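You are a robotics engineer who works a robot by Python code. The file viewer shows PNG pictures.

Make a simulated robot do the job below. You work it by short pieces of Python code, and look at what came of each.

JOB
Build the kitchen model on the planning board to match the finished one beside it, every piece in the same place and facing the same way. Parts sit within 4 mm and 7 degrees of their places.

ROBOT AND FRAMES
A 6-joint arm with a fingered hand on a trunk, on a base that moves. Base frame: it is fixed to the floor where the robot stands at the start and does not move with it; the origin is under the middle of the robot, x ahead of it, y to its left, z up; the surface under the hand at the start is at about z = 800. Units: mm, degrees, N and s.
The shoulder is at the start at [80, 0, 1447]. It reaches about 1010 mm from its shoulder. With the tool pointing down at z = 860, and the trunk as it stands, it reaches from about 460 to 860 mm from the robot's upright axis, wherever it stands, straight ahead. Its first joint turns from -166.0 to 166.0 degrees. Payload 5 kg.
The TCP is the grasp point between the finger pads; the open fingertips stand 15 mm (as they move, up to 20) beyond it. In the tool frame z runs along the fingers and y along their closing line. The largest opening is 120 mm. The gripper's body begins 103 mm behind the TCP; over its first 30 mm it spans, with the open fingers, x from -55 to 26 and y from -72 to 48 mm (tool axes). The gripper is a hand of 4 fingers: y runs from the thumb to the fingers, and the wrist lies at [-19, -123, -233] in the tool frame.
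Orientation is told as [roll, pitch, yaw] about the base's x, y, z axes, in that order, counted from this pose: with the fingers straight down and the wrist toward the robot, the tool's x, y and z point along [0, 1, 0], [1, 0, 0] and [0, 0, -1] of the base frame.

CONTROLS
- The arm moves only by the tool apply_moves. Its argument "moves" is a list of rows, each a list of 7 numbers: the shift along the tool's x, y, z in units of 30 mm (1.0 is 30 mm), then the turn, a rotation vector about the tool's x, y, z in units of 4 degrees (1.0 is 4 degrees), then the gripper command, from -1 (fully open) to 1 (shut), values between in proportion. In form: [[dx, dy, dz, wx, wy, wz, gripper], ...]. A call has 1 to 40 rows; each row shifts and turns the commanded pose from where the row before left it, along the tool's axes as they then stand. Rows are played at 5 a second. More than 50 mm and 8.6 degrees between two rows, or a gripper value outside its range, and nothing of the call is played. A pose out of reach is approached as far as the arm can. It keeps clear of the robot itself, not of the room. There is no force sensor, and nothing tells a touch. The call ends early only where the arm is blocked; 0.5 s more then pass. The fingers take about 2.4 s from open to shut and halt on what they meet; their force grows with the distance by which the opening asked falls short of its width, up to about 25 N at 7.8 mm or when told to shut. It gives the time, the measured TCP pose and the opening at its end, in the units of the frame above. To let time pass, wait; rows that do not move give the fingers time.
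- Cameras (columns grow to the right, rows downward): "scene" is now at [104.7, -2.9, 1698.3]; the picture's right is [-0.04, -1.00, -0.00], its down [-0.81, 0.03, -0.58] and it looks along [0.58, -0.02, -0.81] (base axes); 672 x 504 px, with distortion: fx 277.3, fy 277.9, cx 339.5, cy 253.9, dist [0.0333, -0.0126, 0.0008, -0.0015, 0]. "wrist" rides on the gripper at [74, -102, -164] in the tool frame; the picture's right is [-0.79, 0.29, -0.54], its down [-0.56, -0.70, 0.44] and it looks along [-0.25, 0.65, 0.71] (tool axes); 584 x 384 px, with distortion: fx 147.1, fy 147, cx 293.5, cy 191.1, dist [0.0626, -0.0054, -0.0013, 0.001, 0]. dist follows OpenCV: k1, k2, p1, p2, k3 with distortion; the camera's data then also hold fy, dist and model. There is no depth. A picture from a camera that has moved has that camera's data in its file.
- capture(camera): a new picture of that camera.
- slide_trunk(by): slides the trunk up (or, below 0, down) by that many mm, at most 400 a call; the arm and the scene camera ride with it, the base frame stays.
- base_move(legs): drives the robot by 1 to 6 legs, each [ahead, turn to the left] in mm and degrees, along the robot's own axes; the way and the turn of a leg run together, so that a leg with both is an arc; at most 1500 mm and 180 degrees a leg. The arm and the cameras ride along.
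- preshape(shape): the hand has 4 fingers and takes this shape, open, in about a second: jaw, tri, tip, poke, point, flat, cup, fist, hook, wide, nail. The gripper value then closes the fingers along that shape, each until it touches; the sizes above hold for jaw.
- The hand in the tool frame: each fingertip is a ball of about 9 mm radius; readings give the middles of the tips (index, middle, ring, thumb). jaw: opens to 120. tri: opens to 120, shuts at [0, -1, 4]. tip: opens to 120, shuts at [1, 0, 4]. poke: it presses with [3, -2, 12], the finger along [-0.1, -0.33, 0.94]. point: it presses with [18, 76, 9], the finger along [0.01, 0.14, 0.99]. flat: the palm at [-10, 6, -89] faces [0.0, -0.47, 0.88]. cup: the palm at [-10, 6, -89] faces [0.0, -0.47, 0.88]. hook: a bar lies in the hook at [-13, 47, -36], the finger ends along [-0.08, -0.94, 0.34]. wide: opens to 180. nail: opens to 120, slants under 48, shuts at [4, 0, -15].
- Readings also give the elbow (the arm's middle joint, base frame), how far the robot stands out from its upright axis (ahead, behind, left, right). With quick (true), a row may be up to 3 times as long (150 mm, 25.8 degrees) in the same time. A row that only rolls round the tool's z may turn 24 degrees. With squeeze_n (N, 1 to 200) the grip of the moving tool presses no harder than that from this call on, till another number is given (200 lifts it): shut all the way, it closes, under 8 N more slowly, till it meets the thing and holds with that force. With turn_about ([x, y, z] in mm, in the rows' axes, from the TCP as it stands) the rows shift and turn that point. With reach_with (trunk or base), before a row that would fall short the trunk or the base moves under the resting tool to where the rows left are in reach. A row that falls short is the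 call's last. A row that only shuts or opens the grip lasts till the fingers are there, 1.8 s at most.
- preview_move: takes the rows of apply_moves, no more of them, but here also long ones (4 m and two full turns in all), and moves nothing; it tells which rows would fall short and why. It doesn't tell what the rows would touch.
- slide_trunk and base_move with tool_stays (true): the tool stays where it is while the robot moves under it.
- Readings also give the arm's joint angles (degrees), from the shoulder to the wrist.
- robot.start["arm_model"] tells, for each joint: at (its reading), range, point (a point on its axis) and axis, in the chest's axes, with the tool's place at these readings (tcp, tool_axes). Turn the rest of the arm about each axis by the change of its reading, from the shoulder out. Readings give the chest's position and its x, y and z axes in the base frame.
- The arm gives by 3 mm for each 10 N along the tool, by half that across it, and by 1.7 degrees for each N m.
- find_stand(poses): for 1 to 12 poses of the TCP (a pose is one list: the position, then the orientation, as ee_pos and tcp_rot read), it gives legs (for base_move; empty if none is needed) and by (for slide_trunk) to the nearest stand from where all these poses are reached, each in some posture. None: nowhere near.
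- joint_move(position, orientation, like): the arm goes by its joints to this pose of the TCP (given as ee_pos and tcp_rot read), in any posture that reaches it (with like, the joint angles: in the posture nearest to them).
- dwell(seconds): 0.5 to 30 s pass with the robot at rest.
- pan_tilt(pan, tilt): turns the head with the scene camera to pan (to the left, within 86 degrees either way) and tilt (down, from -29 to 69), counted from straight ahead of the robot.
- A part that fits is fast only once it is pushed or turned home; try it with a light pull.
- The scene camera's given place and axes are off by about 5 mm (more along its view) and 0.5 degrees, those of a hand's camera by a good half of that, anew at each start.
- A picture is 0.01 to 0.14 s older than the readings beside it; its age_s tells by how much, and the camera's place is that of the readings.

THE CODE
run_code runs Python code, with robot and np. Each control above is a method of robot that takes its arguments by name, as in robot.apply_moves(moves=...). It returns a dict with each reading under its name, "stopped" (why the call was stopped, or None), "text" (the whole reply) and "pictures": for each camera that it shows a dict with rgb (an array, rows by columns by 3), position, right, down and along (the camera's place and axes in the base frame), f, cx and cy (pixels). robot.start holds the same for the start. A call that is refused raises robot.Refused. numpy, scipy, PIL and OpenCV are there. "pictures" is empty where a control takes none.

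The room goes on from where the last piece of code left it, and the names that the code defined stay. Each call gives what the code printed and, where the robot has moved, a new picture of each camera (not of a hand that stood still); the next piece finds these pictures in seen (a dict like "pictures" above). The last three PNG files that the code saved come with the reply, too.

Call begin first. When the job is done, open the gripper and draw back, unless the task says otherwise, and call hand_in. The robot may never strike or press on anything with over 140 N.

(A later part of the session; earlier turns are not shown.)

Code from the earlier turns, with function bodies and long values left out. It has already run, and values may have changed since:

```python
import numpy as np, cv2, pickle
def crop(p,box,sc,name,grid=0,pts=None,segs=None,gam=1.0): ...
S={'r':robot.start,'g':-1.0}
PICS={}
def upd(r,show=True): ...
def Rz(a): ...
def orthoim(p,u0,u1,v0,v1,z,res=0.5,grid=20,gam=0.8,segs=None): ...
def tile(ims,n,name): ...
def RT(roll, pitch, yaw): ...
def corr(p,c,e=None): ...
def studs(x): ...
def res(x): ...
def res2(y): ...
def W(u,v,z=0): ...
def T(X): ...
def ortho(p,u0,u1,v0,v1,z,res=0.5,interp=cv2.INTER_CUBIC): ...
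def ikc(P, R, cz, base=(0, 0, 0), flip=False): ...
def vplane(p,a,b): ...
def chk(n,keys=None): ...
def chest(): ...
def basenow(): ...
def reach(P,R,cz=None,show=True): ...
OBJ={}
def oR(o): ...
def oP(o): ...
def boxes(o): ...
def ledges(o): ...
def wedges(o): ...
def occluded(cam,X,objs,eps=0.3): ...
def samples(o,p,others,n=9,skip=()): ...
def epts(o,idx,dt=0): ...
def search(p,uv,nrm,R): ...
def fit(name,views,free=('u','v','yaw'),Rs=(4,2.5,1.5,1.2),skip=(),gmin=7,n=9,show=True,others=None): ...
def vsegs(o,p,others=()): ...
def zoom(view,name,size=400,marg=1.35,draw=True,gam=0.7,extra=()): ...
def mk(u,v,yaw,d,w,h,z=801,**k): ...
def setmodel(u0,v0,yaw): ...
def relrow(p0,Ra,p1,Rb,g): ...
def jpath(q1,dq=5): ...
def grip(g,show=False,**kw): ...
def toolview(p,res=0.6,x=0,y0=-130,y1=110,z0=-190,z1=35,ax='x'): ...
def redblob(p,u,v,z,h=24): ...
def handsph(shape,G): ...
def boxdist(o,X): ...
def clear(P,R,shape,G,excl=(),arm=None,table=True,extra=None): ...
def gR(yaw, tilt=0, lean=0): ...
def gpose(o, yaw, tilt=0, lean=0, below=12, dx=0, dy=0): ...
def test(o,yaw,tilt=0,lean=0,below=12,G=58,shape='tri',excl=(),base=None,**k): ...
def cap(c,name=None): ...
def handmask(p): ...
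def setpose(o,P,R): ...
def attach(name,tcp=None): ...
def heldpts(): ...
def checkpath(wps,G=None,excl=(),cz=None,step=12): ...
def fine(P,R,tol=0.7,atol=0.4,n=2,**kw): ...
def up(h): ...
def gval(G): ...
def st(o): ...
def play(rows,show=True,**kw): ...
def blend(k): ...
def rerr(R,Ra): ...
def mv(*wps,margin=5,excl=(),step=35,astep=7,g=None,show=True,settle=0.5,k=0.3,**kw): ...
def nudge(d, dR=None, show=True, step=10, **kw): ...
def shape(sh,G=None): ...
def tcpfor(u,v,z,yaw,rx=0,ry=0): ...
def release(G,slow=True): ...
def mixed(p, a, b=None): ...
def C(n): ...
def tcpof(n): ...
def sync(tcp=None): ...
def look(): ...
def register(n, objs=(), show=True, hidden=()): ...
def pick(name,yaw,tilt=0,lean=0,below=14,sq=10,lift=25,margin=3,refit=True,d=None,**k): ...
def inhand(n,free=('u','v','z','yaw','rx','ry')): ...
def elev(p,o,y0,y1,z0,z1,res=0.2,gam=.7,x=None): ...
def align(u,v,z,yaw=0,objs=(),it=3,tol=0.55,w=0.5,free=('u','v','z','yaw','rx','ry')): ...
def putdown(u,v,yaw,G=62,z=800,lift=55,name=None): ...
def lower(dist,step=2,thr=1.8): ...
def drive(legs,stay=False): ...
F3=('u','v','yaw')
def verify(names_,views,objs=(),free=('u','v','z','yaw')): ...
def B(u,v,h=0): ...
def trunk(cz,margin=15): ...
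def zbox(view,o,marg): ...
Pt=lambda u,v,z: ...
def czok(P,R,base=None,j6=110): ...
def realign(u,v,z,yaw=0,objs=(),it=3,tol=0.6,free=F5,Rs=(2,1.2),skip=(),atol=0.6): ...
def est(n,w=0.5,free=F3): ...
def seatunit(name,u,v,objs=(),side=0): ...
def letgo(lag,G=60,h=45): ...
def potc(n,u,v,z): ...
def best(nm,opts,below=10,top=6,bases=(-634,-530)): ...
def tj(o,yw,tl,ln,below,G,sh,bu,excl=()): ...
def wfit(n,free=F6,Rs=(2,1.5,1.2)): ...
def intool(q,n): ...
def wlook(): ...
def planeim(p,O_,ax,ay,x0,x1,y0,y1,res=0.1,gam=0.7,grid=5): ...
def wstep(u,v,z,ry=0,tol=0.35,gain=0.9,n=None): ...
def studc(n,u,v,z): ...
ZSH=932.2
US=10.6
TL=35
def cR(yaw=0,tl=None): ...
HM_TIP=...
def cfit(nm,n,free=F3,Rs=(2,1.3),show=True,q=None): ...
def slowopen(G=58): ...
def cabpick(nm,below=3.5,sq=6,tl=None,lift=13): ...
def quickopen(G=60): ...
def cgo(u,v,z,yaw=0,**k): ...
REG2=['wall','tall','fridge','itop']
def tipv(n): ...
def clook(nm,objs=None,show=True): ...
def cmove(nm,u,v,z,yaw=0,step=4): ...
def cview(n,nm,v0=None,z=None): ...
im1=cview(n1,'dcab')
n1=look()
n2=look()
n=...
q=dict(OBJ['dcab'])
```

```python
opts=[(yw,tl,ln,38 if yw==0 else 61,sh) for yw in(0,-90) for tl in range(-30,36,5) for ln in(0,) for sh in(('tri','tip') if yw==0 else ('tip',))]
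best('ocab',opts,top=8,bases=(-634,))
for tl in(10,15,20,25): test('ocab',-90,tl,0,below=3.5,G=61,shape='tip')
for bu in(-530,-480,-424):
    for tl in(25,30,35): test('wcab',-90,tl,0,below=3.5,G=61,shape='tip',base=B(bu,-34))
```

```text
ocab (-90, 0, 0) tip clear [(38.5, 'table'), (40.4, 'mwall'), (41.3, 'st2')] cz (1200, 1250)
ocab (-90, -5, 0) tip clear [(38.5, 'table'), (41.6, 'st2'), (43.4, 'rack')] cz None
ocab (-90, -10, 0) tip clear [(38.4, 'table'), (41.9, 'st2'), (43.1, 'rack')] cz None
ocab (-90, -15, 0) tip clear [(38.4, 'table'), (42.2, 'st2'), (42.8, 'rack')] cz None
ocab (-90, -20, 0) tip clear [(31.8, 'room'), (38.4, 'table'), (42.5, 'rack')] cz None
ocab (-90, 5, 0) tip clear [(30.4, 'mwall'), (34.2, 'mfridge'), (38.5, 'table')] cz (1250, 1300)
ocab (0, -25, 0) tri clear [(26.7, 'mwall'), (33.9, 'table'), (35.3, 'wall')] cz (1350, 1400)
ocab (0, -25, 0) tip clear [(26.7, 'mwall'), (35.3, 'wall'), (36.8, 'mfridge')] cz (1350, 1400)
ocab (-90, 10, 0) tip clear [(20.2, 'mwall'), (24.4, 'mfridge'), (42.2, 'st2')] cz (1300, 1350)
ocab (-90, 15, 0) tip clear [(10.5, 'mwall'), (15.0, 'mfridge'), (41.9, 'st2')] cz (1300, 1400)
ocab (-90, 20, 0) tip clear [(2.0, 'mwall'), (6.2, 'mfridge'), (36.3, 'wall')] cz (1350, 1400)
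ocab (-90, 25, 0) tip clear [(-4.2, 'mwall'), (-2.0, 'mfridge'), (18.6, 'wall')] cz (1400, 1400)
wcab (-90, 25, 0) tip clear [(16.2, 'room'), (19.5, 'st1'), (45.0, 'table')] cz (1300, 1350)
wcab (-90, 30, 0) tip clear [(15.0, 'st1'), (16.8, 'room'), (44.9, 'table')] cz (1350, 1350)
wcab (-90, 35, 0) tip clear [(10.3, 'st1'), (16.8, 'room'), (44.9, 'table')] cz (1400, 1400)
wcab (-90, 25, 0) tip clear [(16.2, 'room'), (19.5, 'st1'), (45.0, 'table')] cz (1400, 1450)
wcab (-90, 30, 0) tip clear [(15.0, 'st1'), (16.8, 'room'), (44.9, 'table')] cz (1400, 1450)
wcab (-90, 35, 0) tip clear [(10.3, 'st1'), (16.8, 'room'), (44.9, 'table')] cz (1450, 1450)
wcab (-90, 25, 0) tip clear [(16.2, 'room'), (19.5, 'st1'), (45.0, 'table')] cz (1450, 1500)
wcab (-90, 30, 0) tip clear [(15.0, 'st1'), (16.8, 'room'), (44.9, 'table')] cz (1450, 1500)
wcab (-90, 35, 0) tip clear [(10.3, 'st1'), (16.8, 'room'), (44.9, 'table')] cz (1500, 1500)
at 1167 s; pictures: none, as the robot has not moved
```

```python
mv((W(-20,-40,1085),RT(0,0,0)))
trunk(1540)
drive([[124,0]])
for tl in(5,10,15): test('ocab',-90,tl,0,below=5,G=61,shape='tip')
for u,v in((270,-120),(265,-150),(130,-100),(200,180),(120,180),(0,300)):
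    print(u,v,end=' ');test(dict(OBJ['ocab'],u=u,v=v,yaw=0),-90,35,0,below=3.5,G=61,shape='tip',excl=('ocab',));print('    ',end='');test(dict(OBJ['ocab'],u=u,v=v,yaw=0),-90,10,0,below=3.5,G=61,shape='tip',excl=('ocab',))
```

```text
at [ -19.7  -39.3 1084.3] err [ 0.3  0.7 -0.7] [-0.3  0.4 -0.2] gap 60.3 clr [(40.9, 'wall'), (60.3, 'dcab')] j6 98
base [-510.  -33. 1538.] -0.1 None tcp [ 103.  -40. 1085.]
ocab (-90, 5, 0) tip clear [(30.4, 'mwall'), (34.2, 'mfridge'), (42.1, 'st2')] cz (1400, 1550)
ocab (-90, 10, 0) tip clear [(20.2, 'mwall'), (24.4, 'mfridge'), (41.8, 'st2')] cz (1400, 1550)
ocab (-90, 15, 0) tip clear [(10.5, 'mwall'), (15.0, 'mfridge'), (41.5, 'st2')] cz (1450, 1550)
270 -120  (-90, 35, 0) tip clear [(29.1, 'wall'), (39.9, 'dcab'), (40.8, 'rack')] cz (1500, 1550)
     (-90, 10, 0) tip clear [(30.7, 'room'), (45.0, 'table'), (57.2, 'rack')] cz (1350, 1450)
265 -150  (-90, 35, 0) tip clear [(24.6, 'wall'), (39.8, 'dcab'), (44.9, 'table')] cz (1550, 1550)
     (-90, 10, 0) tip clear [(35.7, 'room'), (45.0, 'table'), (52.8, 'rack')] cz (1400, 1450)
130 -100  (-90, 35, 0) tip clear [(-33.8, 'wall'), (-18.3, 'dcab'), (-11.1, 'fridge')] cz None
     (-90, 10, 0) tip clear [(16.3, 'wall'), (29.8, 'fridge'), (35.7, 'dcab')] cz (1400, 1550)
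200 180  (-90, 35, 0) tip clear [(44.9, 'table'), (51.7, 'wall'), (61.1, 'tall')] cz (1250, 1500)
     (-90, 10, 0) tip clear [(45.0, 'table'), (66.1, 'rack'), (74.1, 'gcab')] cz (1350, 1400)
120 180  (-90, 35, 0) tip clear [(-16.9, 'wall'), (-14.0, 'tall'), (32.5, 'gcab')] cz (1300, 1550)
     (-90, 10, 0) tip clear [(12.2, 'wall'), (21.8, 'tall'), (33.6, 'gcab')] cz (1400, 1500)
0 300  (-90, 35, 0) tip clear [(44.9, 'table'), (83.0, 'tall'), (86.2, 'board')] cz (1450, 1500)
     (-90, 10, 0) tip clear [(45.0, 'table'), (83.1, 'tall'), (87.1, 'board')] cz (1500, 1550)
at 1172 s; pictures: scene, wrist
```

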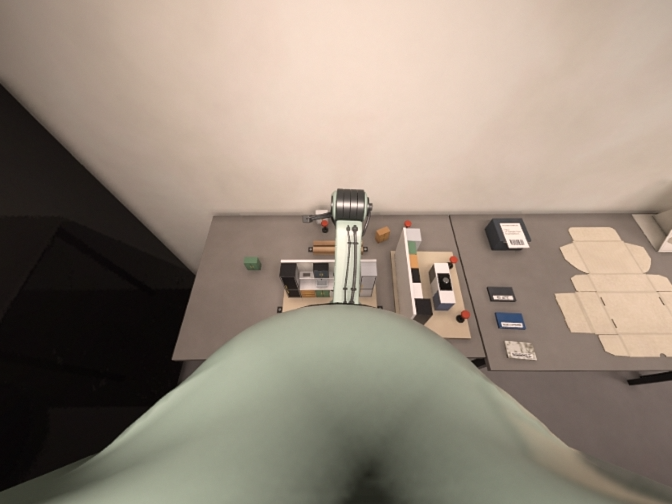

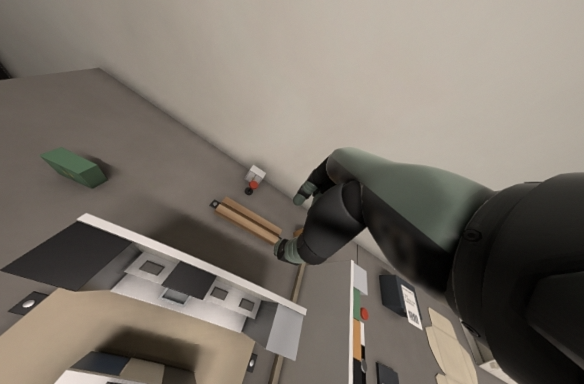

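```python
grip(gval(62))
P,R=gpose(OBJ['ocab'],-90,7,0,7)
mv((W(200,-170,1050),cR(50,5)),(P+up(140),R),step=30)
trunk(1450)
n1=look();PICS[n1]['mask']=[HM_TIP]
mv((P+up(45),R),step=25);n2=look();PICS[n2]['mask']=[HM_TIP]
fit('ocab',[n1,n2],F3,Rs=(3,2,1.2),n=15)
OBJ['ocab'].update(cfit('ocab',n2))
print(S['r']['joint angles'])
tile([zoom(n,'ocab',500,gam=.6) for n in(n1,n2)],2,'a.png')
na,nb=cabpick('ocab',below=7,sq=6,tl=7,lift=25)
q=cfit('ocab',nb);zoom(nb,'ocab',500,gam=.6).save('b.png')
```

```text
at [ 240.6 -214.4  993.7] err [ 0.8 -0.8 -2.3] [-0.   0.1  0.2] gap 61.5 clr [(57.7, 'mwall'), (63.7, 'mfridge')] j6 89
at [ 238.9 -213.2  899.4] err [-0.9  0.4 -1.6] [-0.   0.1  0.2] gap 61.5 clr [(27.6, 'mwall'), (30.9, 'ocab')] j6 84
ocab {'u': 240.7, 'v': -213.1, 'yaw': 25.0} n 242 views 2 med 0.17
w379 ocab {'u': 240.4, 'v': -212.8, 'z': 800, 'yaw': 25.0, 'rx': 0, 'ry': 0}
[8.7, 30.2, 0.0, 68.5, -27.6, -72.9, 60.2]
corr [ 1.  -2.1 -2. ] [ 0.  -0.1  0.6]
gap 45.8 tips in cabinet [array([  0.3, -31. ,  50.8]), array([ 0.3, 34. , 52.1])]
w382 ocab {'u': 241.8, 'v': -215.1, 'z': 824.3, 'yaw': 25.2, 'rx': 0.0, 'ry': -0.1}
at 1188 s; pictures: scene, wrist, a.png, b.png
```

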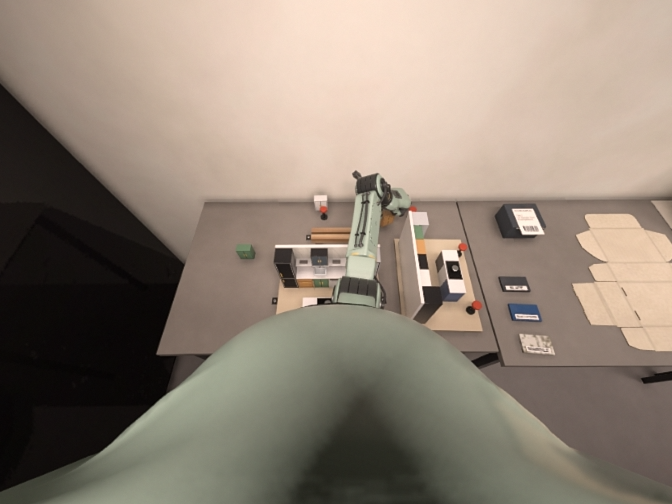

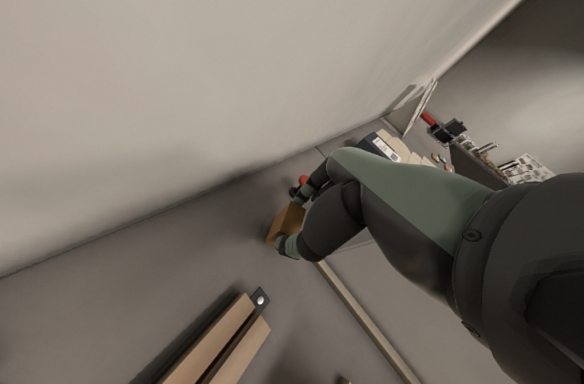

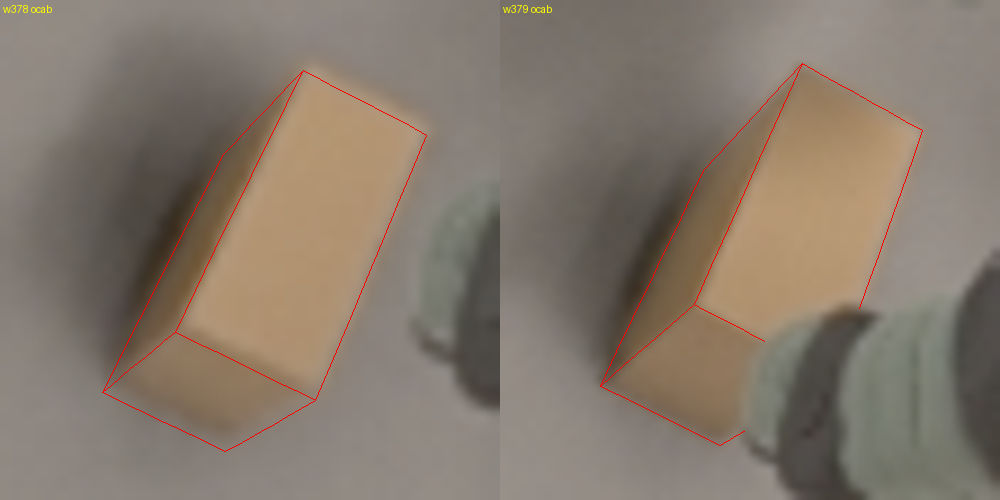

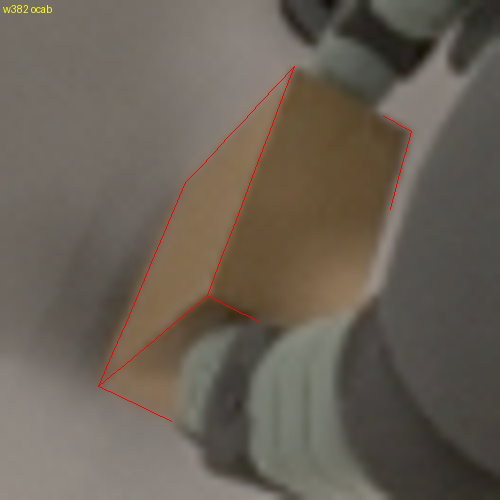

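```python
mv(tcpfor(235,-190,865,25),tcpfor(215,0,865,25),tcpfor(200,180,865,20),step=25)
trunk(1390)
mv(tcpfor(200,180,825,15),step=20)
P,R=tcpfor(200,180,806,15);mv((P,R),margin=-1,step=12)
lag=lower(6.5,step=2.2);quickopen(62);OBJ['ocab'].update(z=800,rx=0,ry=0)
nudge([0,0,35],step=15,show=False);n=look();OBJ['ocab'].update(cfit('ocab',n,Rs=(3,2,1.3)))
P,R=gpose(OBJ['ocab'],-90,TL,0,3.5)
mv((P+up(30),R),step=20,astep=6);n2=look();OBJ['ocab'].update(cfit('ocab',n2,Rs=(3,2,1.3)))
tile([zoom(k,'ocab',500,gam=.6) for k in(n,n2)],2,'a.png');print(S['r']['joint angles'])
```

```text
at [200.2 180.3 921.9] err [0.8 1.  1.6] [0.2 0.2 0.1] gap 45.6 clr [(27.4, 'mwall'), (32.2, 'mfridge')] j6 95
at [200.5 178.6 879. ] err [ 1.1 -0.7 -1.3] [-0.3  0.   0.1] gap 45.6 clr [(25.0, 'table'), (71.0, 'tall')] j6 102
at [200.3 179.  861.2] err [ 0.9 -0.4 -0.1] [-0.3  0.   0.1] gap 45.6 clr [(6.0, 'table'), (63.6, 'tall')] j6 97
  lowered (travel, lag) [(-1.6, 0.6), (-4.7, -0.3), (-6.7, -0.1)]
w383 ocab {'u': 199.7, 'v': 180.4, 'z': 800, 'yaw': 14.1, 'rx': 0, 'ry': 0}
at [197.2 179.3 888.6] err [-0.  -0.5 -0.1] [ 0.  -0.1 -0.3] gap 61.9 clr [(20.1, 'ocab'), (41.0, 'wall')] j6 99
w384 ocab {'u': 200.5, 'v': 179.9, 'z': 800, 'yaw': 12.7, 'rx': 0, 'ry': 0}
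[-33.4, 23.7, 0.0, 78.7, -46.3, -85.0, 118.2]
at 1207 s; pictures: scene, wrist, a.png
```

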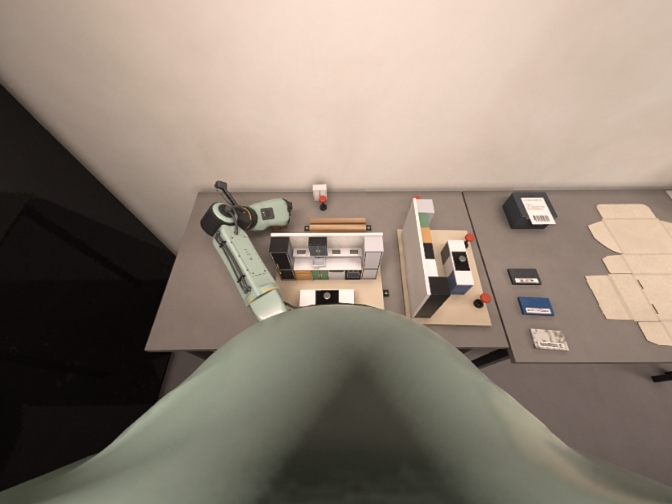

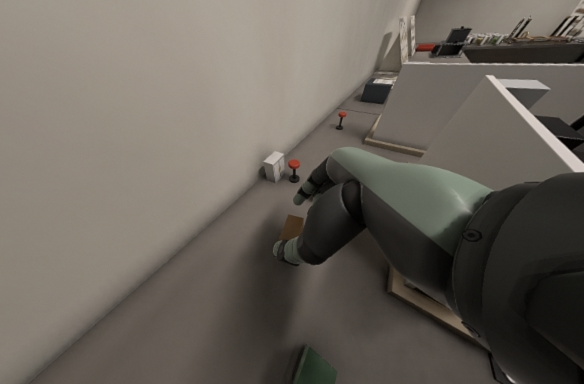

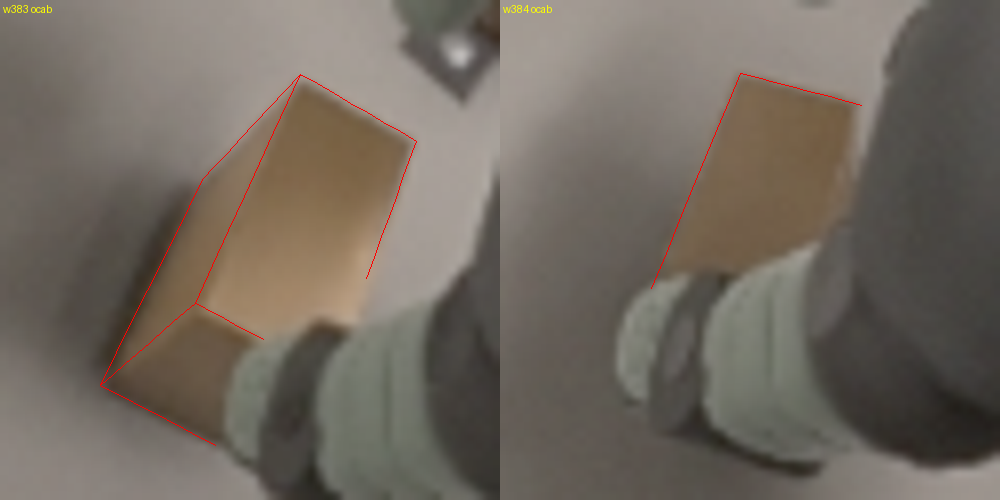

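```python
na,nb=cabpick('ocab',below=3.0,sq=5,lift=25)
q=cfit('ocab',nb);print(st('ocab'),tipv(nb),S['r']['fingertips'])
zoom(nb,'ocab',500,gam=.6).save('a.png')
wp=[tcpfor(190,200,900,20),tcpfor(170,200,1015,30)]
print(checkpath(wp[:1]))
mv(wp[0],step=25,astep=5)
trunk(1500)
mv(wp[1],step=25,astep=5)
trunk(1550)
print(checkpath([tcpfor(-45,0,1020,15),tcpfor(-40,-27,960,0)]),S['r']['joint angles'])
```

```text
corr [-0.1 -0.1  1.4] [-0.   0.1  1.4]
gap 43.5 tips in cabinet [array([  0.4, -30.3,  56.6]), array([-1.9, 34.4, 57.8])]
w387 ocab {'u': 199.0, 'v': 179.6, 'z': 825.1, 'yaw': 14.7, 'rx': 0.0, 'ry': -0.1}
{'u': 199.6, 'v': 179.6, 'z': 825.1, 'yaw': 13.2, 'rx': 0.0, 'ry': -0.1} [198.4 181.  882.3] [[0.5, 29.6, 4.5], [-11.0, -3.3, -67.5], [-33.5, -6.4, -76.7], [-0.1, -35.2, 2.6]]
([(38.1, 'table'), (39.1, 'wall'), (47.8, 'tall')], None, 90)
at [187.3 198.3 960.1] err [-0.2  0.   0.1] [ 0.   0.1 -0.4] gap 43.5 clr [(38.1, 'table'), (39.1, 'wall')] j6 90
at [ 168.   198.6 1075.8] err [0.2 0.7 0.8] [-0.  -0.1 -0.3] gap 43.5 clr [(60.6, 'wall'), (70.1, 'tall')] j6 86
([(20.4, 'wall'), (23.7, 'dcab'), (25.1, 'tall')], (array([ -43.,  -28., 1020.]), array([-29., -15., 121., -48., -93., 121.]), np.float64(0.0)), 93) [-32.9, 16.3, 0.0, 95.2, -39.1, -80.5, 100.0]
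at 1222 s; pictures: scene, wrist, a.png
```

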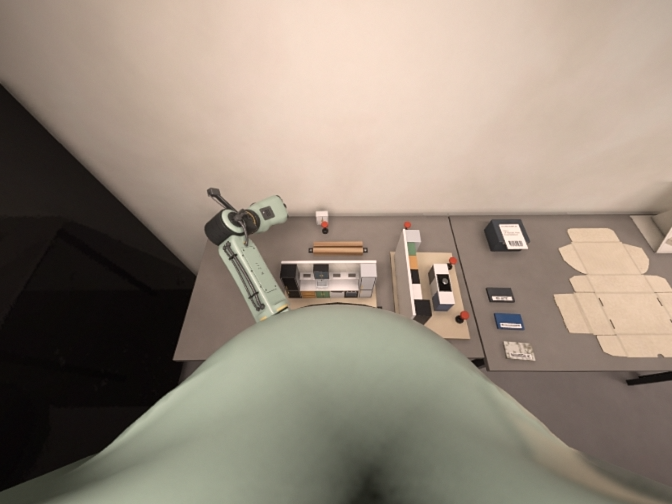

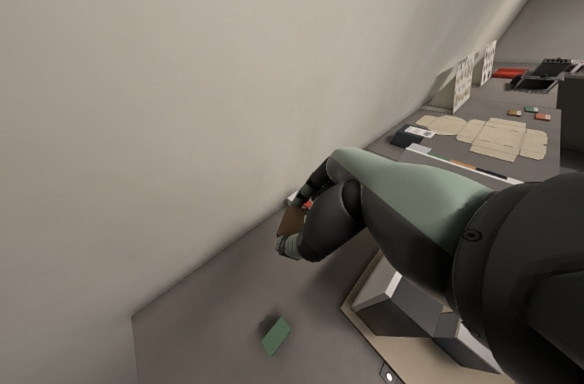

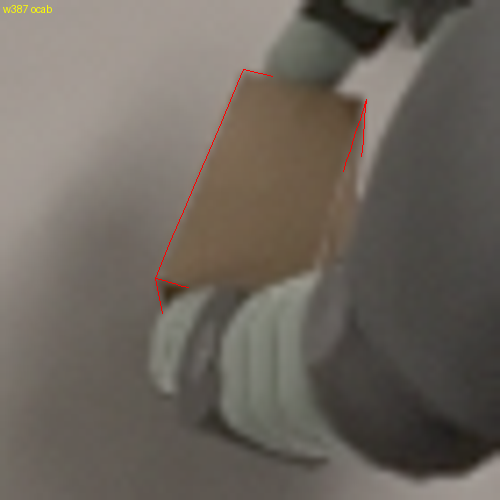

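```python
nc=look();print(S['r']['finger_gap'],S['r']['fingertips'])
tile([crop(PICS[k],(265,190,325,270),8,None,gam=.6) for k in(na,nb,nc,'w361')],4,'a.png')
for u0,z0 in((-20,960),(-5,950),(10,945)):
    P,R=tcpfor(u0,-26,z0,0);print(u0,[(cz,q.round(0)[[1,2,4]].tolist()) for cz,q,p in czok(P,R)])
```

```text
43.5 [[0.5, 29.6, 4.5], [-11.0, -3.3, -67.5], [-33.5, -6.4, -76.7], [-0.1, -35.2, 2.6]]
-20 [(1450, [-8.0, 132.0, -104.0]), (1500, [-11.0, 126.0, -98.0]), (1550, [-13.0, 119.0, -92.0])]
-5 [(1400, [-3.0, 135.0, -108.0]), (1450, [-7.0, 129.0, -102.0]), (1500, [-10.0, 123.0, -96.0]), (1550, [-11.0, 115.0, -90.0])]
10 [(1400, [-1.0, 132.0, -107.0]), (1450, [-5.0, 127.0, -101.0]), (1500, [-8.0, 120.0, -95.0]), (1550, [-9.0, 113.0, -89.0])]
at 1222 s; pictures: a.png
```

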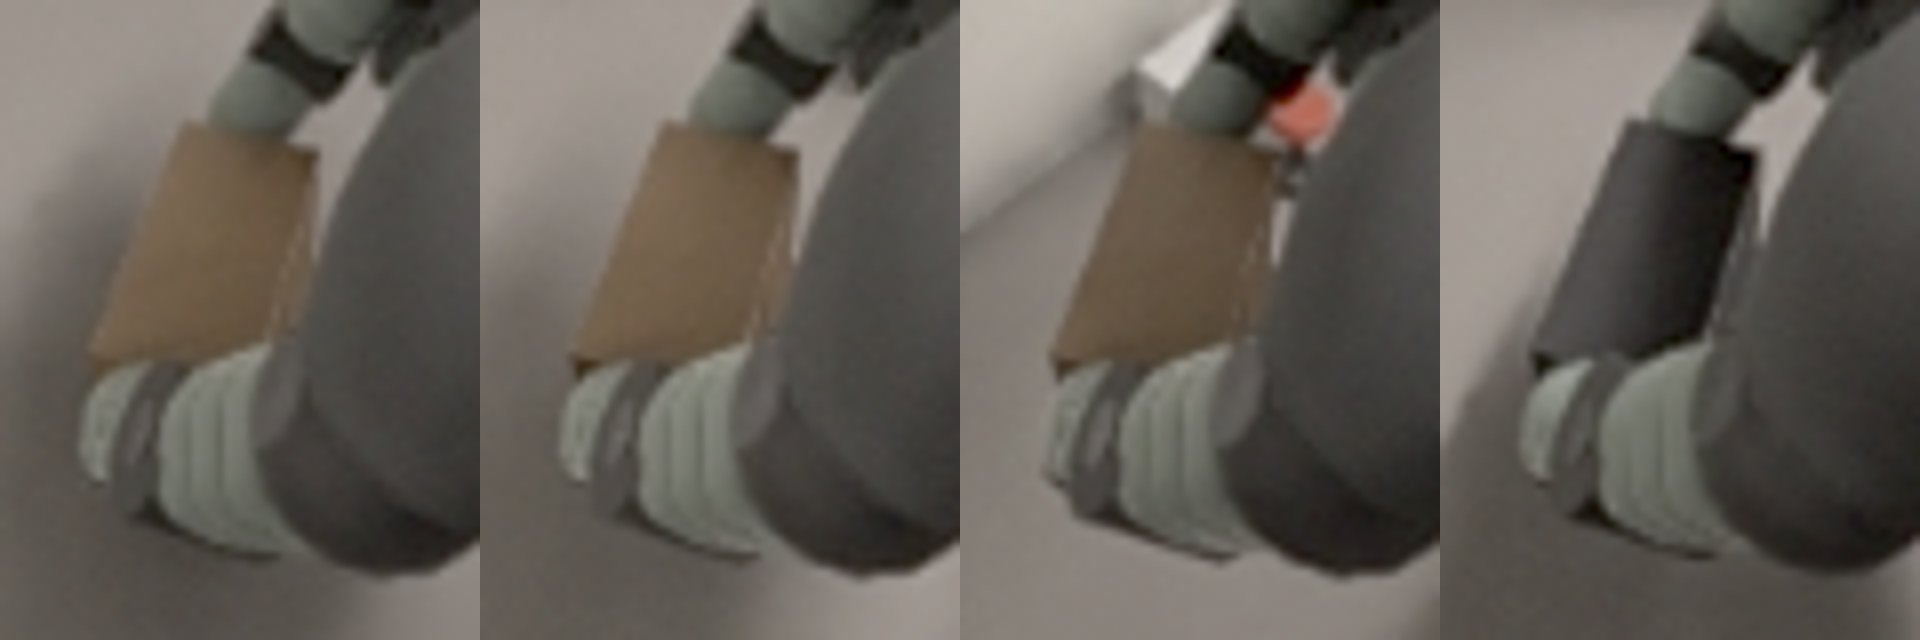

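```python
OBJ['dcab'].update(u=US,v=25.0,z=ZSH,yaw=0)
REG2=['wall','tall','fridge','itop','dcab']
mv(tcpfor(60,60,1022,20),tcpfor(-14,-33,1018,5),step=22,astep=4)
mv(tcpfor(-14,-33,960,0),step=15,astep=4)
trunk(1490)
mv(tcpfor(-5,-31,950,0),step=8,margin=2)
n=clook('ocab')
print(S['r']['fingertips'],S['r']['joint angles'])
for z in(942,943,944,945,946):
    P,R=tcpfor(US,-25.8,z,0);print(z,clear(P,R,'tip',44,('ocab',))[:2],clear(P,R,'tip',60,('ocab',))[:2])
tile([orthoim(C(n),-25,40,-75,55,OBJ['ocab']['z']+58.5,0.13,grid=5,gam=.6,segs=[s for s in wedges(OBJ['ocab']) if min(s[0][2],s[1][2])>990]),zoom(n,'ocab',600,gam=.6,marg=2.4,extra=('dcab',))],1,'a.png')
```

```text
at [ -17.7  -34.8 1075.6] err [-0.9 -0.7 -2.4] [ 0.1 -0.2  0. ] gap 43.5 clr [(21.1, 'wall'), (27.7, 'dcab')] j6 94
at [ -16.3  -34.3 1019.9] err [ 0.6 -0.5 -0.1] [ 0.  -0.1  0.1] gap 43.6 clr [(7.7, 'dcab'), (23.5, 'wall')] j6 93
at [  -8.4  -31.8 1008.8] err [-0.4 -0.  -1.2] [ 0.  -0.1 -0.3] gap 43.6 clr [(5.8, 'dcab'), (15.4, 'wall')] j6 96
w389 model {'u': -5.4, 'v': -30.1, 'z': 948.9, 'yaw': -0.4, 'rx': 0.1, 'ry': -0.0} fit [-5.3, -30.2, 1.1] tips [  -6.1  -28.5 1006.1]
[[0.5, 29.6, 4.5], [-11.0, -3.3, -67.5], [-33.5, -6.4, -76.7], [-0.1, -35.2, 2.6]] [-24.5, -9.7, 0.0, 123.4, -47.7, -95.9, 113.0]
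942 [(-2.5, 'dcab'), (3.1, 'wall')] [(-2.5, 'dcab'), (3.0, 'wall')]
943 [(-1.5, 'dcab'), (3.2, 'wall')] [(-1.5, 'dcab'), (3.0, 'wall')]
944 [(-0.5, 'dcab'), (3.3, 'wall')] [(-0.5, 'dcab'), (3.2, 'wall')]
945 [(0.5, 'dcab'), (3.4, 'wall')] [(0.5, 'dcab'), (3.3, 'wall')]
946 [(1.5, 'dcab'), (3.7, 'wall')] [(1.5, 'dcab'), (3.6, 'wall')]
at 1231 s; pictures: scene, wrist, a.png
```

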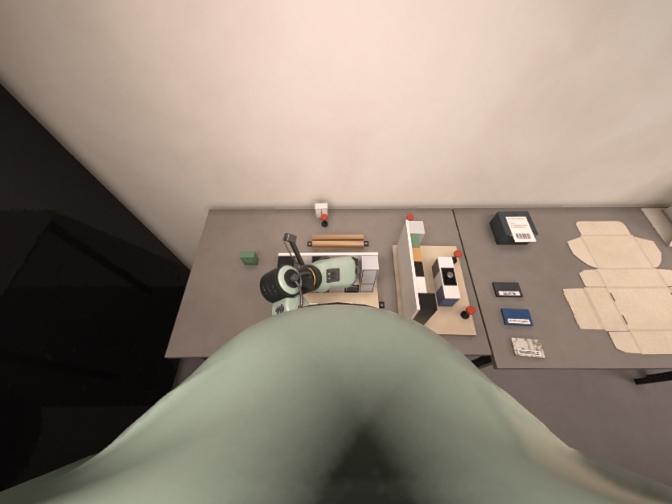

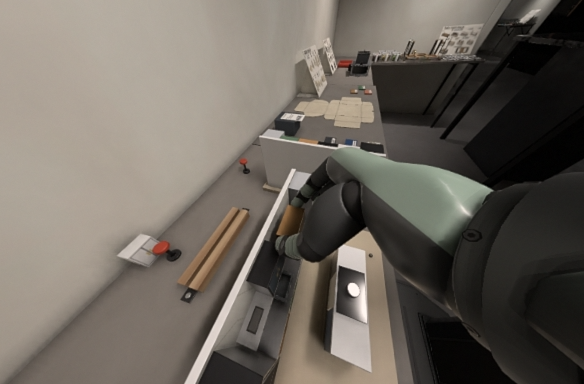

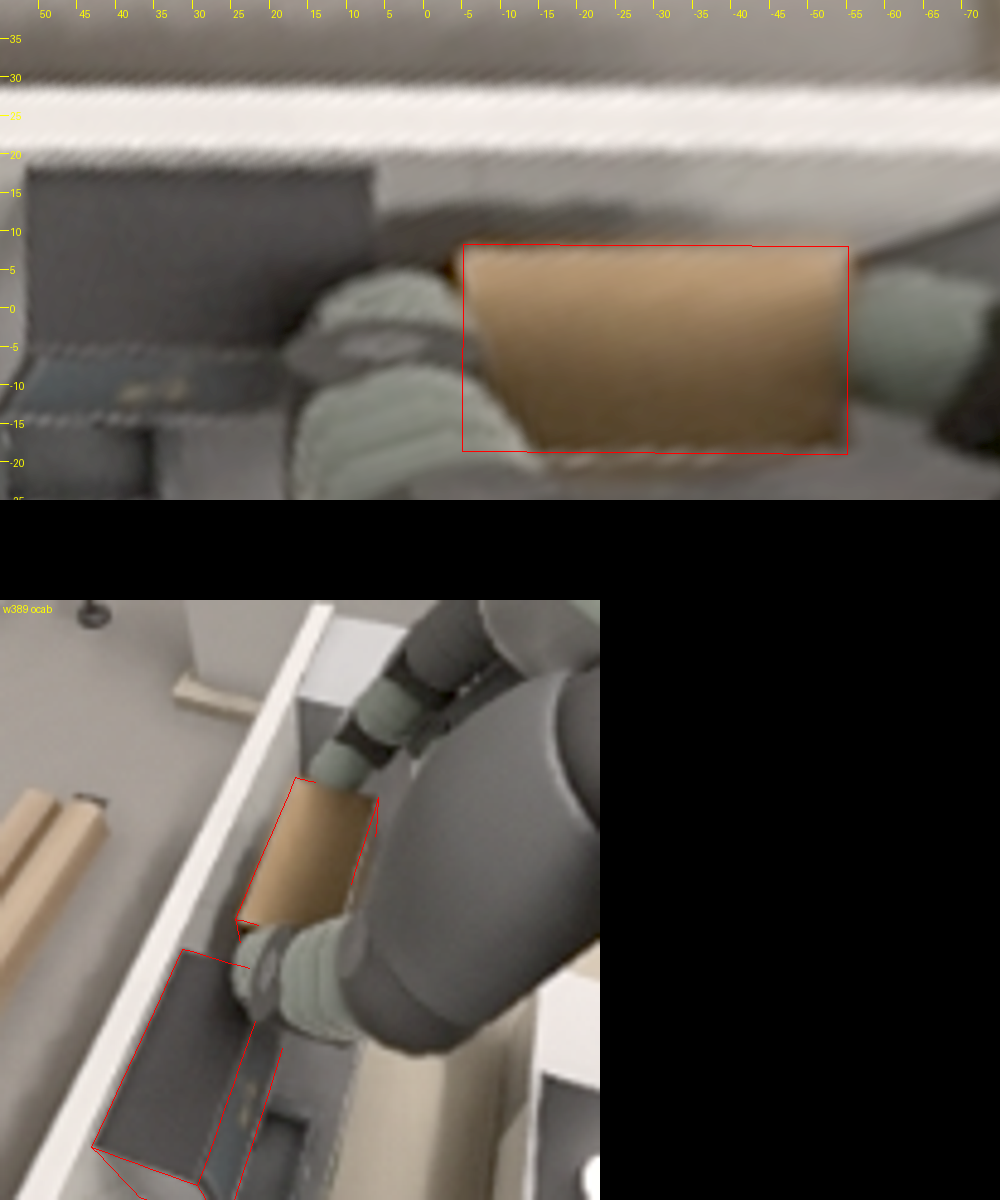

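```python
OBJ['ocab'].update(u=-5.2,v=-29.7,yaw=-0.1);attach('ocab',tcpof(n))
cmove('ocab',7.5,-27.5,947);n1=clook('ocab')
def cview(n,nm,z=None,v0=None):
    o=OBJ[nm];v0=o['v'] if v0 is None else v0;zz=o['z']+58.5;z=zz if z is None else z
    return orthoim(C(n),-15,40,v0-50,v0+60,z,0.11,grid=5,gam=.55,segs=[s for s in wedges(o) if abs(s[0][2]-z)<2 and abs(s[1][2]-z)<2])
im1=cview(n1,'ocab')
cmove('ocab',11.0,-26.5,945);n2=clook('ocab')
tile([im1,cview(n2,'ocab'),cview(n2,'ocab',z=990.7)],1,'a.png')
```

```text
w390 model {'u': 7.3, 'v': -27.6, 'z': 947.3, 'yaw': -0.0, 'rx': 0.2, 'ry': -0.0} fit [8.5, -28.1, -0.8] tips [   7.3  -26.8 1004.6]
w391 model {'u': 9.7, 'v': -26.5, 'z': 945.7, 'yaw': 0.0, 'rx': 0.4, 'ry': -0.1} fit [11.1, -26.6, -3.9] tips [   9.6  -25.8 1003. ]
at 1234 s; pictures: scene, wrist, a.png
```

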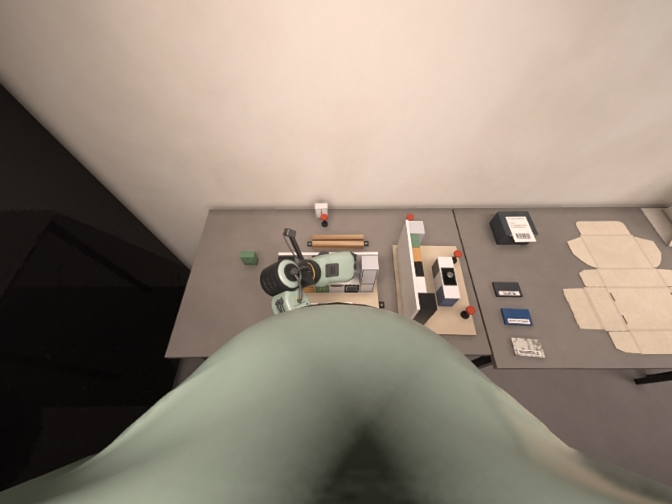

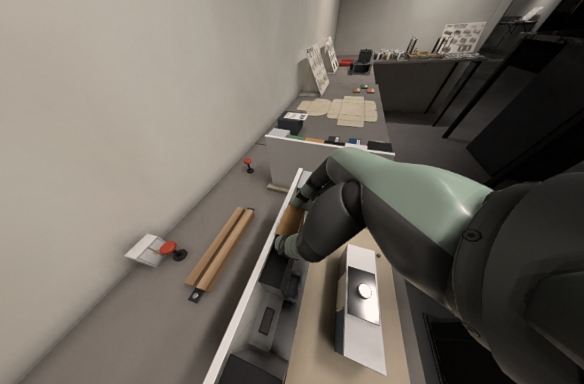

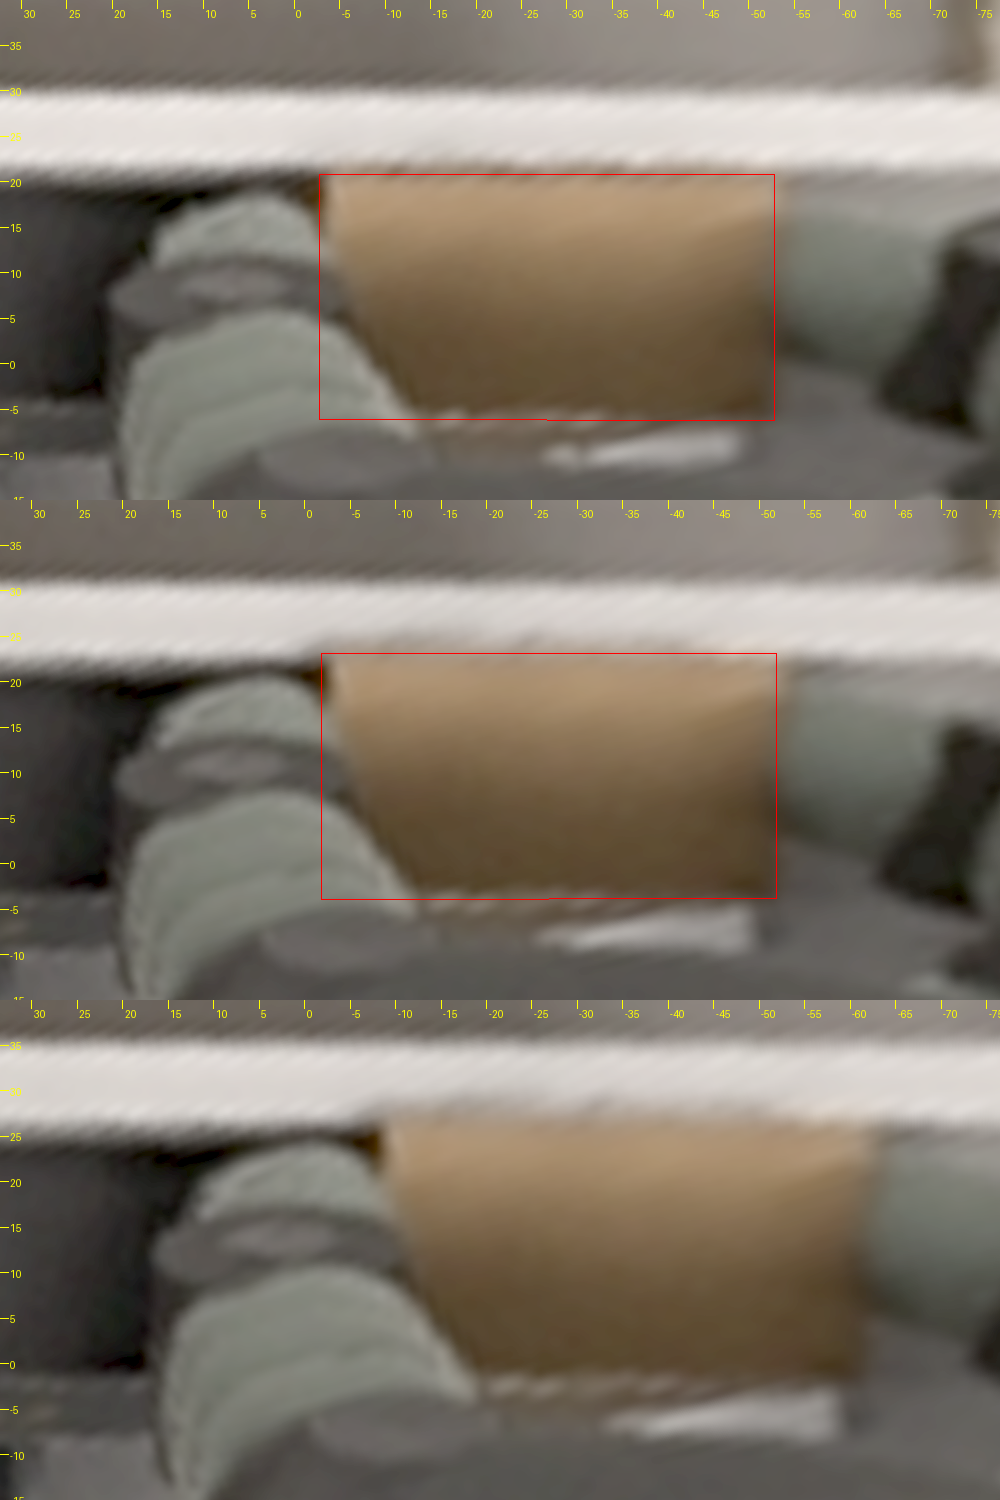

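```python
nudge([0.8,0,-1.2],show=False);n2=clook('ocab')
quickopen(60)
OBJ['ocab'].update(u=US,v=-25.8,z=ZSH,yaw=0,rx=0,ry=0)
n3=look();PICS[n3]['mask']=[HM_TIP];register(n3,['wall','tall','fridge','itop'],show=False)
tile([cview(n3,'ocab'),zoom(n3,'ocab',600,gam=.6,marg=2.4,draw=False)],1,'a.png')
```

```text
w392 model {'u': 10.0, 'v': -26.4, 'z': 945.3, 'yaw': 0.0, 'rx': 0.4, 'ry': -0.3} fit [11.2, -26.4, -4.1] tips [   9.7  -25.8 1002.6]
at 1237 s; pictures: scene, wrist, a.png
```

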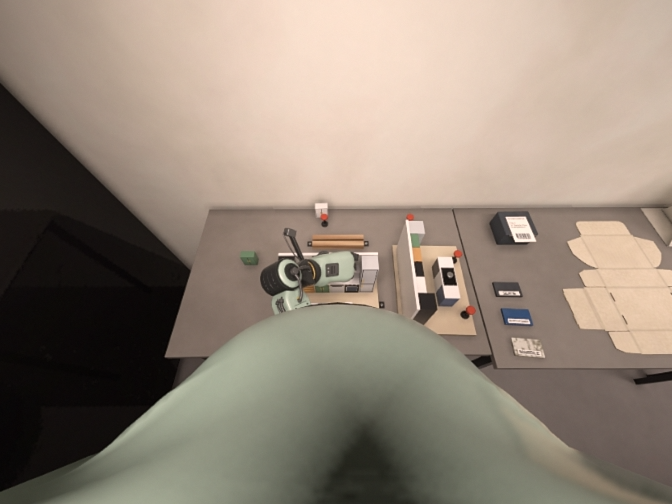

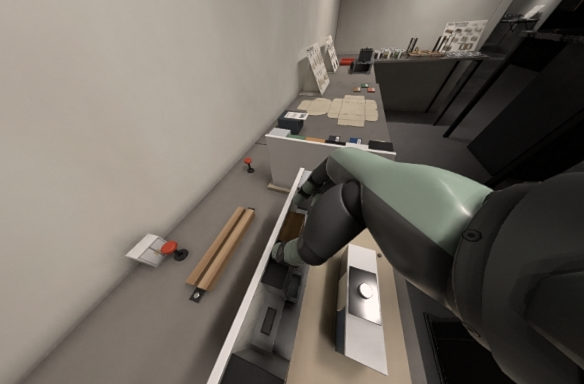

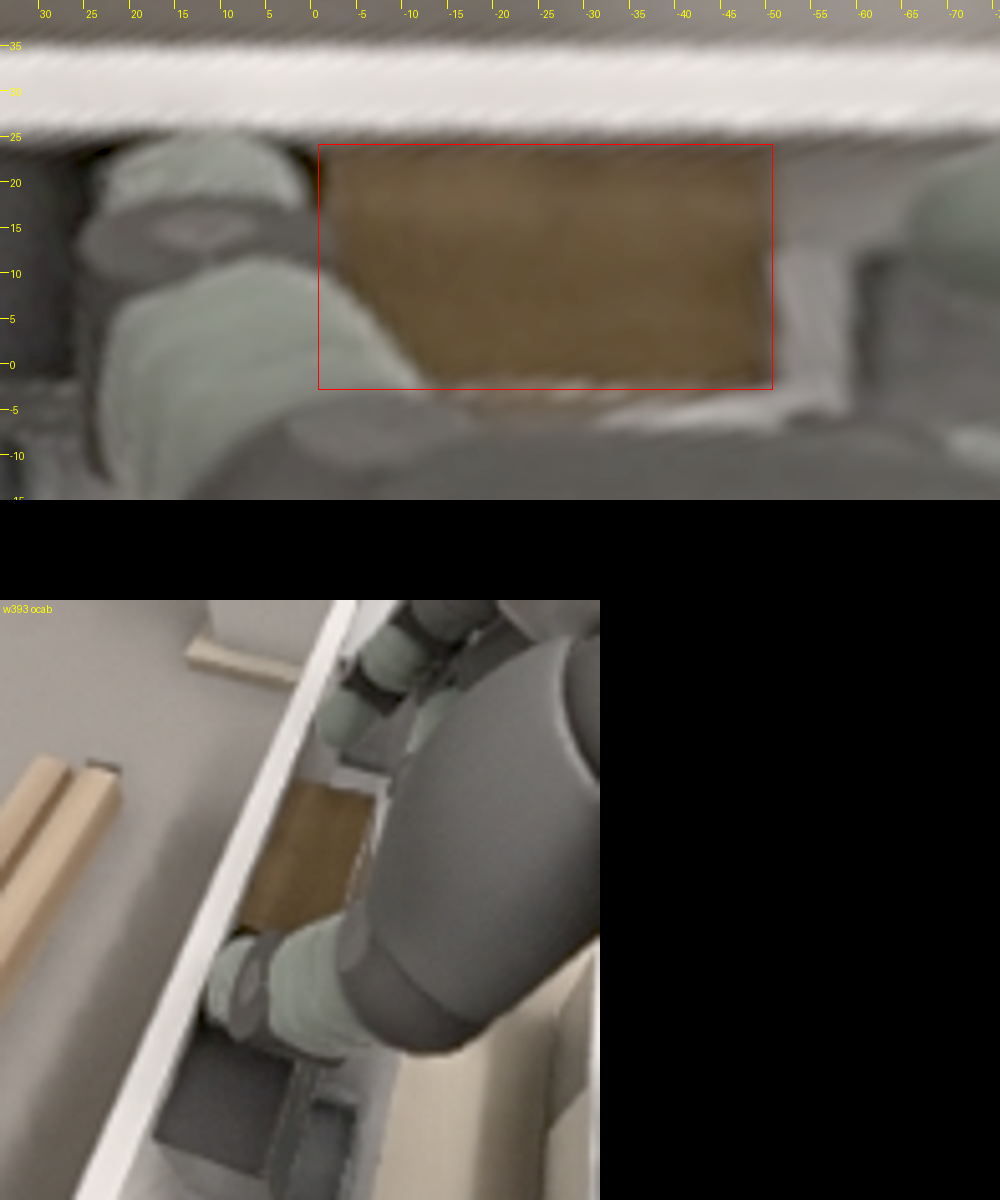

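```python
nudge([-2,0,25],step=8,show=False)
trunk(1540)
mv((W(0,-40,1050),cR(45,20)),(W(-20,-70,1040),RT(0,0,0)),step=30);n2=look()
register(n2,['wall','tall','fridge','itop'])
for k in('dcab','ocab'):
    q=dict(OBJ[k]);fit(q,[n2],('u','v','z','yaw'),Rs=(2,1.2),n=17,others=[b for kk,b in OBJ.items() if kk!=k])
tile([zoom(n2,'ocab',700,gam=.6,marg=2.6,extra=('dcab',)),zoom(n2,'ocab',700,gam=.6,marg=2.6,draw=False)],2,'a.png')
test('gcab',-90,35,0,below=3.5,G=61,shape='tip')
```

```text
at [ -20.9  -70.9 1039.4] err [-0.9 -0.9 -0.6] [ 0.  -0.1  0.3] gap 60.5 clr [(21.7, 'wall'), (26.6, 'dcab')] j6 90
reg w394 ['s0', 's1'] 143 [ 0.2 -0.4  1.4] [-0.01 -0.04  0.01]
 {'u': 10.0, 'v': 24.6, 'z': 931.1, 'yaw': 0.3} n 89 views 1 med 0.13
 {'u': 11.9, 'v': -25.5, 'z': 929.6, 'yaw': -0.2} n 89 views 1 med 0.07
gcab (-90, 35, 0) tip clear [(44.9, 'table'), (95.4, 'wall'), (96.6, 'tall')] cz (1300, 1450)
at 1245 s; pictures: scene, wrist, a.png
```

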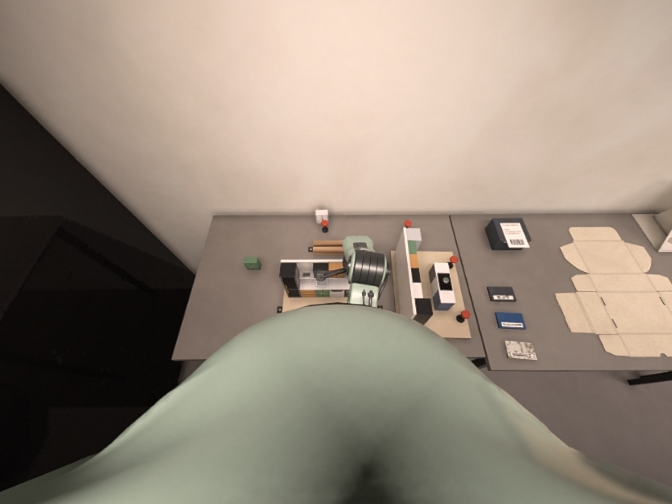

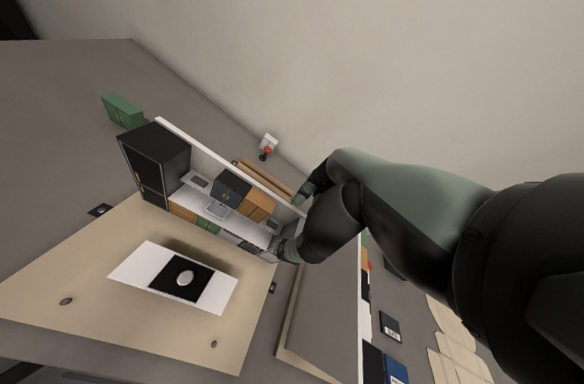

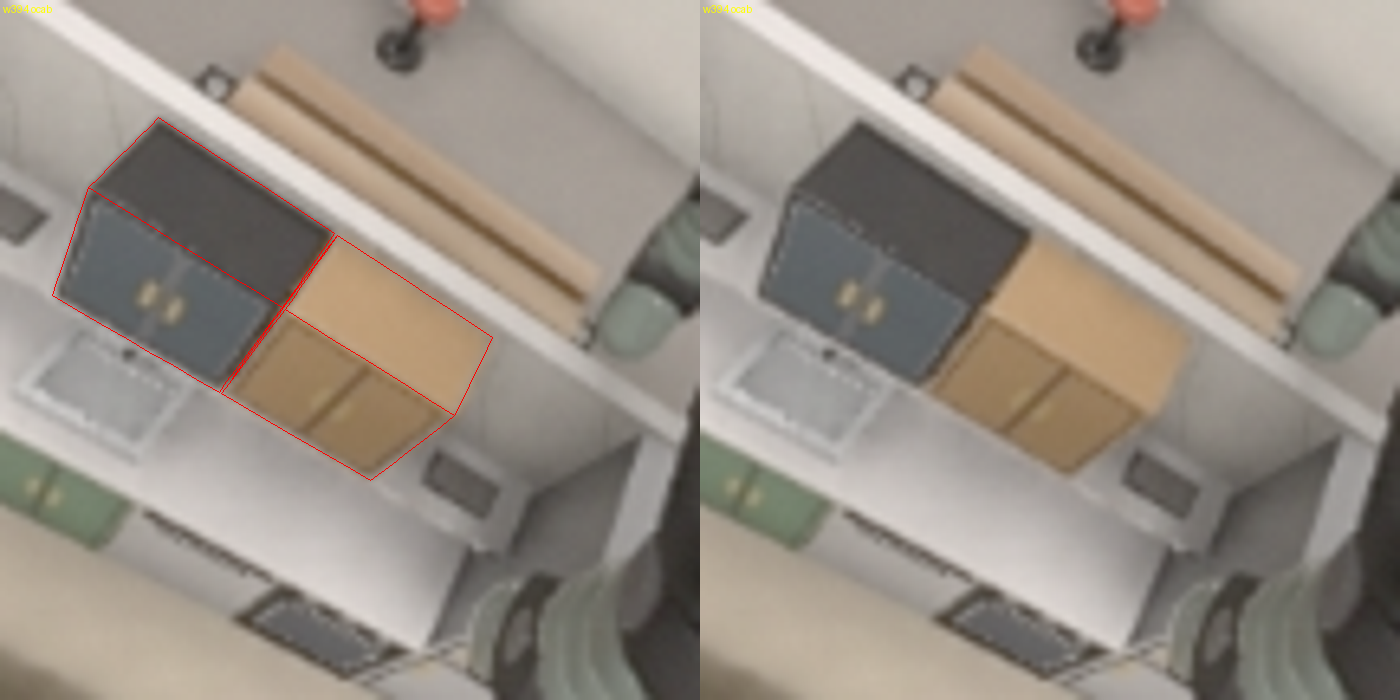

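```python
grip(gval(61))
mv((W(20,0,1070),RT(0,0,-10)),(W(100,280,1060),cR(40,20)),step=35)
P,R=gpose(OBJ['gcab'],-90,TL,0,3.5)
mv((P+up(120),R),step=30)
trunk(1420)
mv((P+up(35),R),step=25)
n1=look();OBJ['gcab'].update(cfit('gcab',n1,Rs=(3,2,1.3)))
zoom(n1,'gcab',500,gam=.6).save('a.png');print(S['r']['joint angles'])
def cabpick(nm,below=3.5,sq=6,tl=None,lift=13):
    tl=TL if tl is None else tl;o=OBJ[nm]
    P,R=gpose(o,-90,tl,0,below);P=P+R@np.array([0,1.6,0])
    mv((P+up(20),R),(P,R),margin=2,step=12,excl=(nm,),show=False)
    n=look();o.update(cfit(nm,n,show=False))
    P,R=gpose(o,-90,tl,0,below);P=P+R@np.array([0,1.6,0]);tc=tcpof(n);d=T(P)-T(tc[0]);da=rerr(R,tc[1]);print('corr',d.round(1),da.round(1));d[2]=min(d[2],0.3)
    if np.abs(d).max()>0.7 or abs(da[2])>0.8: nudge(d,[0,0,da[2]] if abs(da[2])>0.8 else None,step=4,show=False)
    grip(1,squeeze_n=sq);upd(robot.dwell(seconds=0.8),False)
    n=look();o.update(cfit(nm,n,show=False));tc=tcpof(n);attach(nm,tc)
    tips=[(oR(o).T@(tc[0]+tc[1]@np.array(t)-oP(o))).round(1) for t in(S['r']['fingertips'][0],S['r']['fingertips'][3])]
    print('gap',S['r']['finger_gap'],'tips in cabinet',tips)
    if lift: nudge([0,0,lift],step=5,show=False)
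    return n,look()
na,nb=cabpick('gcab',below=3.0,sq=5,lift=25)
q=cfit('gcab',nb);print(st('gcab'),tipv(nb),S['r']['fingertips'])
tile([crop(PICS[k],(265,190,325,270),8,None,gam=.6) for k in(na,nb,'w387')],3,'b.png')
```

```text
at [  97.9  280.5 1059.7] err [-2.1  0.5 -0.3] [-0.   0.4  0.3] gap 60.5 clr [(31.1, 'wall'), (39.8, 'ocab')] j6 94
at [107.4 299.7 977.9] err [-0.5 -1.  -0.8] [-0.  -0.1 -0.2] gap 60.5 clr [(94.4, 'wall'), (98.7, 'tall')] j6 97
at [108.2 301.9 893.3] err [ 0.4  1.2 -0.4] [-0.1  0.3  0.2] gap 60.5 clr [(24.9, 'gcab'), (79.9, 'table')] j6 108
w395 gcab {'u': 111.7, 'v': 299.7, 'z': 800, 'yaw': -0.2, 'rx': 0, 'ry': 0}
[-49.9, 33.7, 0.0, 57.5, -48.5, -100.3, 146.3]
corr [ 1.1 -1.7  0.6] [ 0.1 -0.3  0.2]
gap 45.9 tips in cabinet [array([  0.2, -33.4,  55.5]), array([-0.3, 31.6, 54.4])]
w398 gcab {'u': 111.0, 'v': 301.9, 'z': 826.0, 'yaw': -0.9, 'rx': -0.0, 'ry': -0.3}
{'u': 111.1, 'v': 300.9, 'z': 826.0, 'yaw': -1.0, 'rx': -0.0, 'ry': -0.3} [110.7 299.5 881. ] [[0.0, 30.7, 3.6], [-11.2, -2.6, -67.2], [-32.6, -6.2, -75.3], [-0.2, -34.3, 4.6]]
at 1264 s; pictures: scene, wrist, a.png, b.png
```

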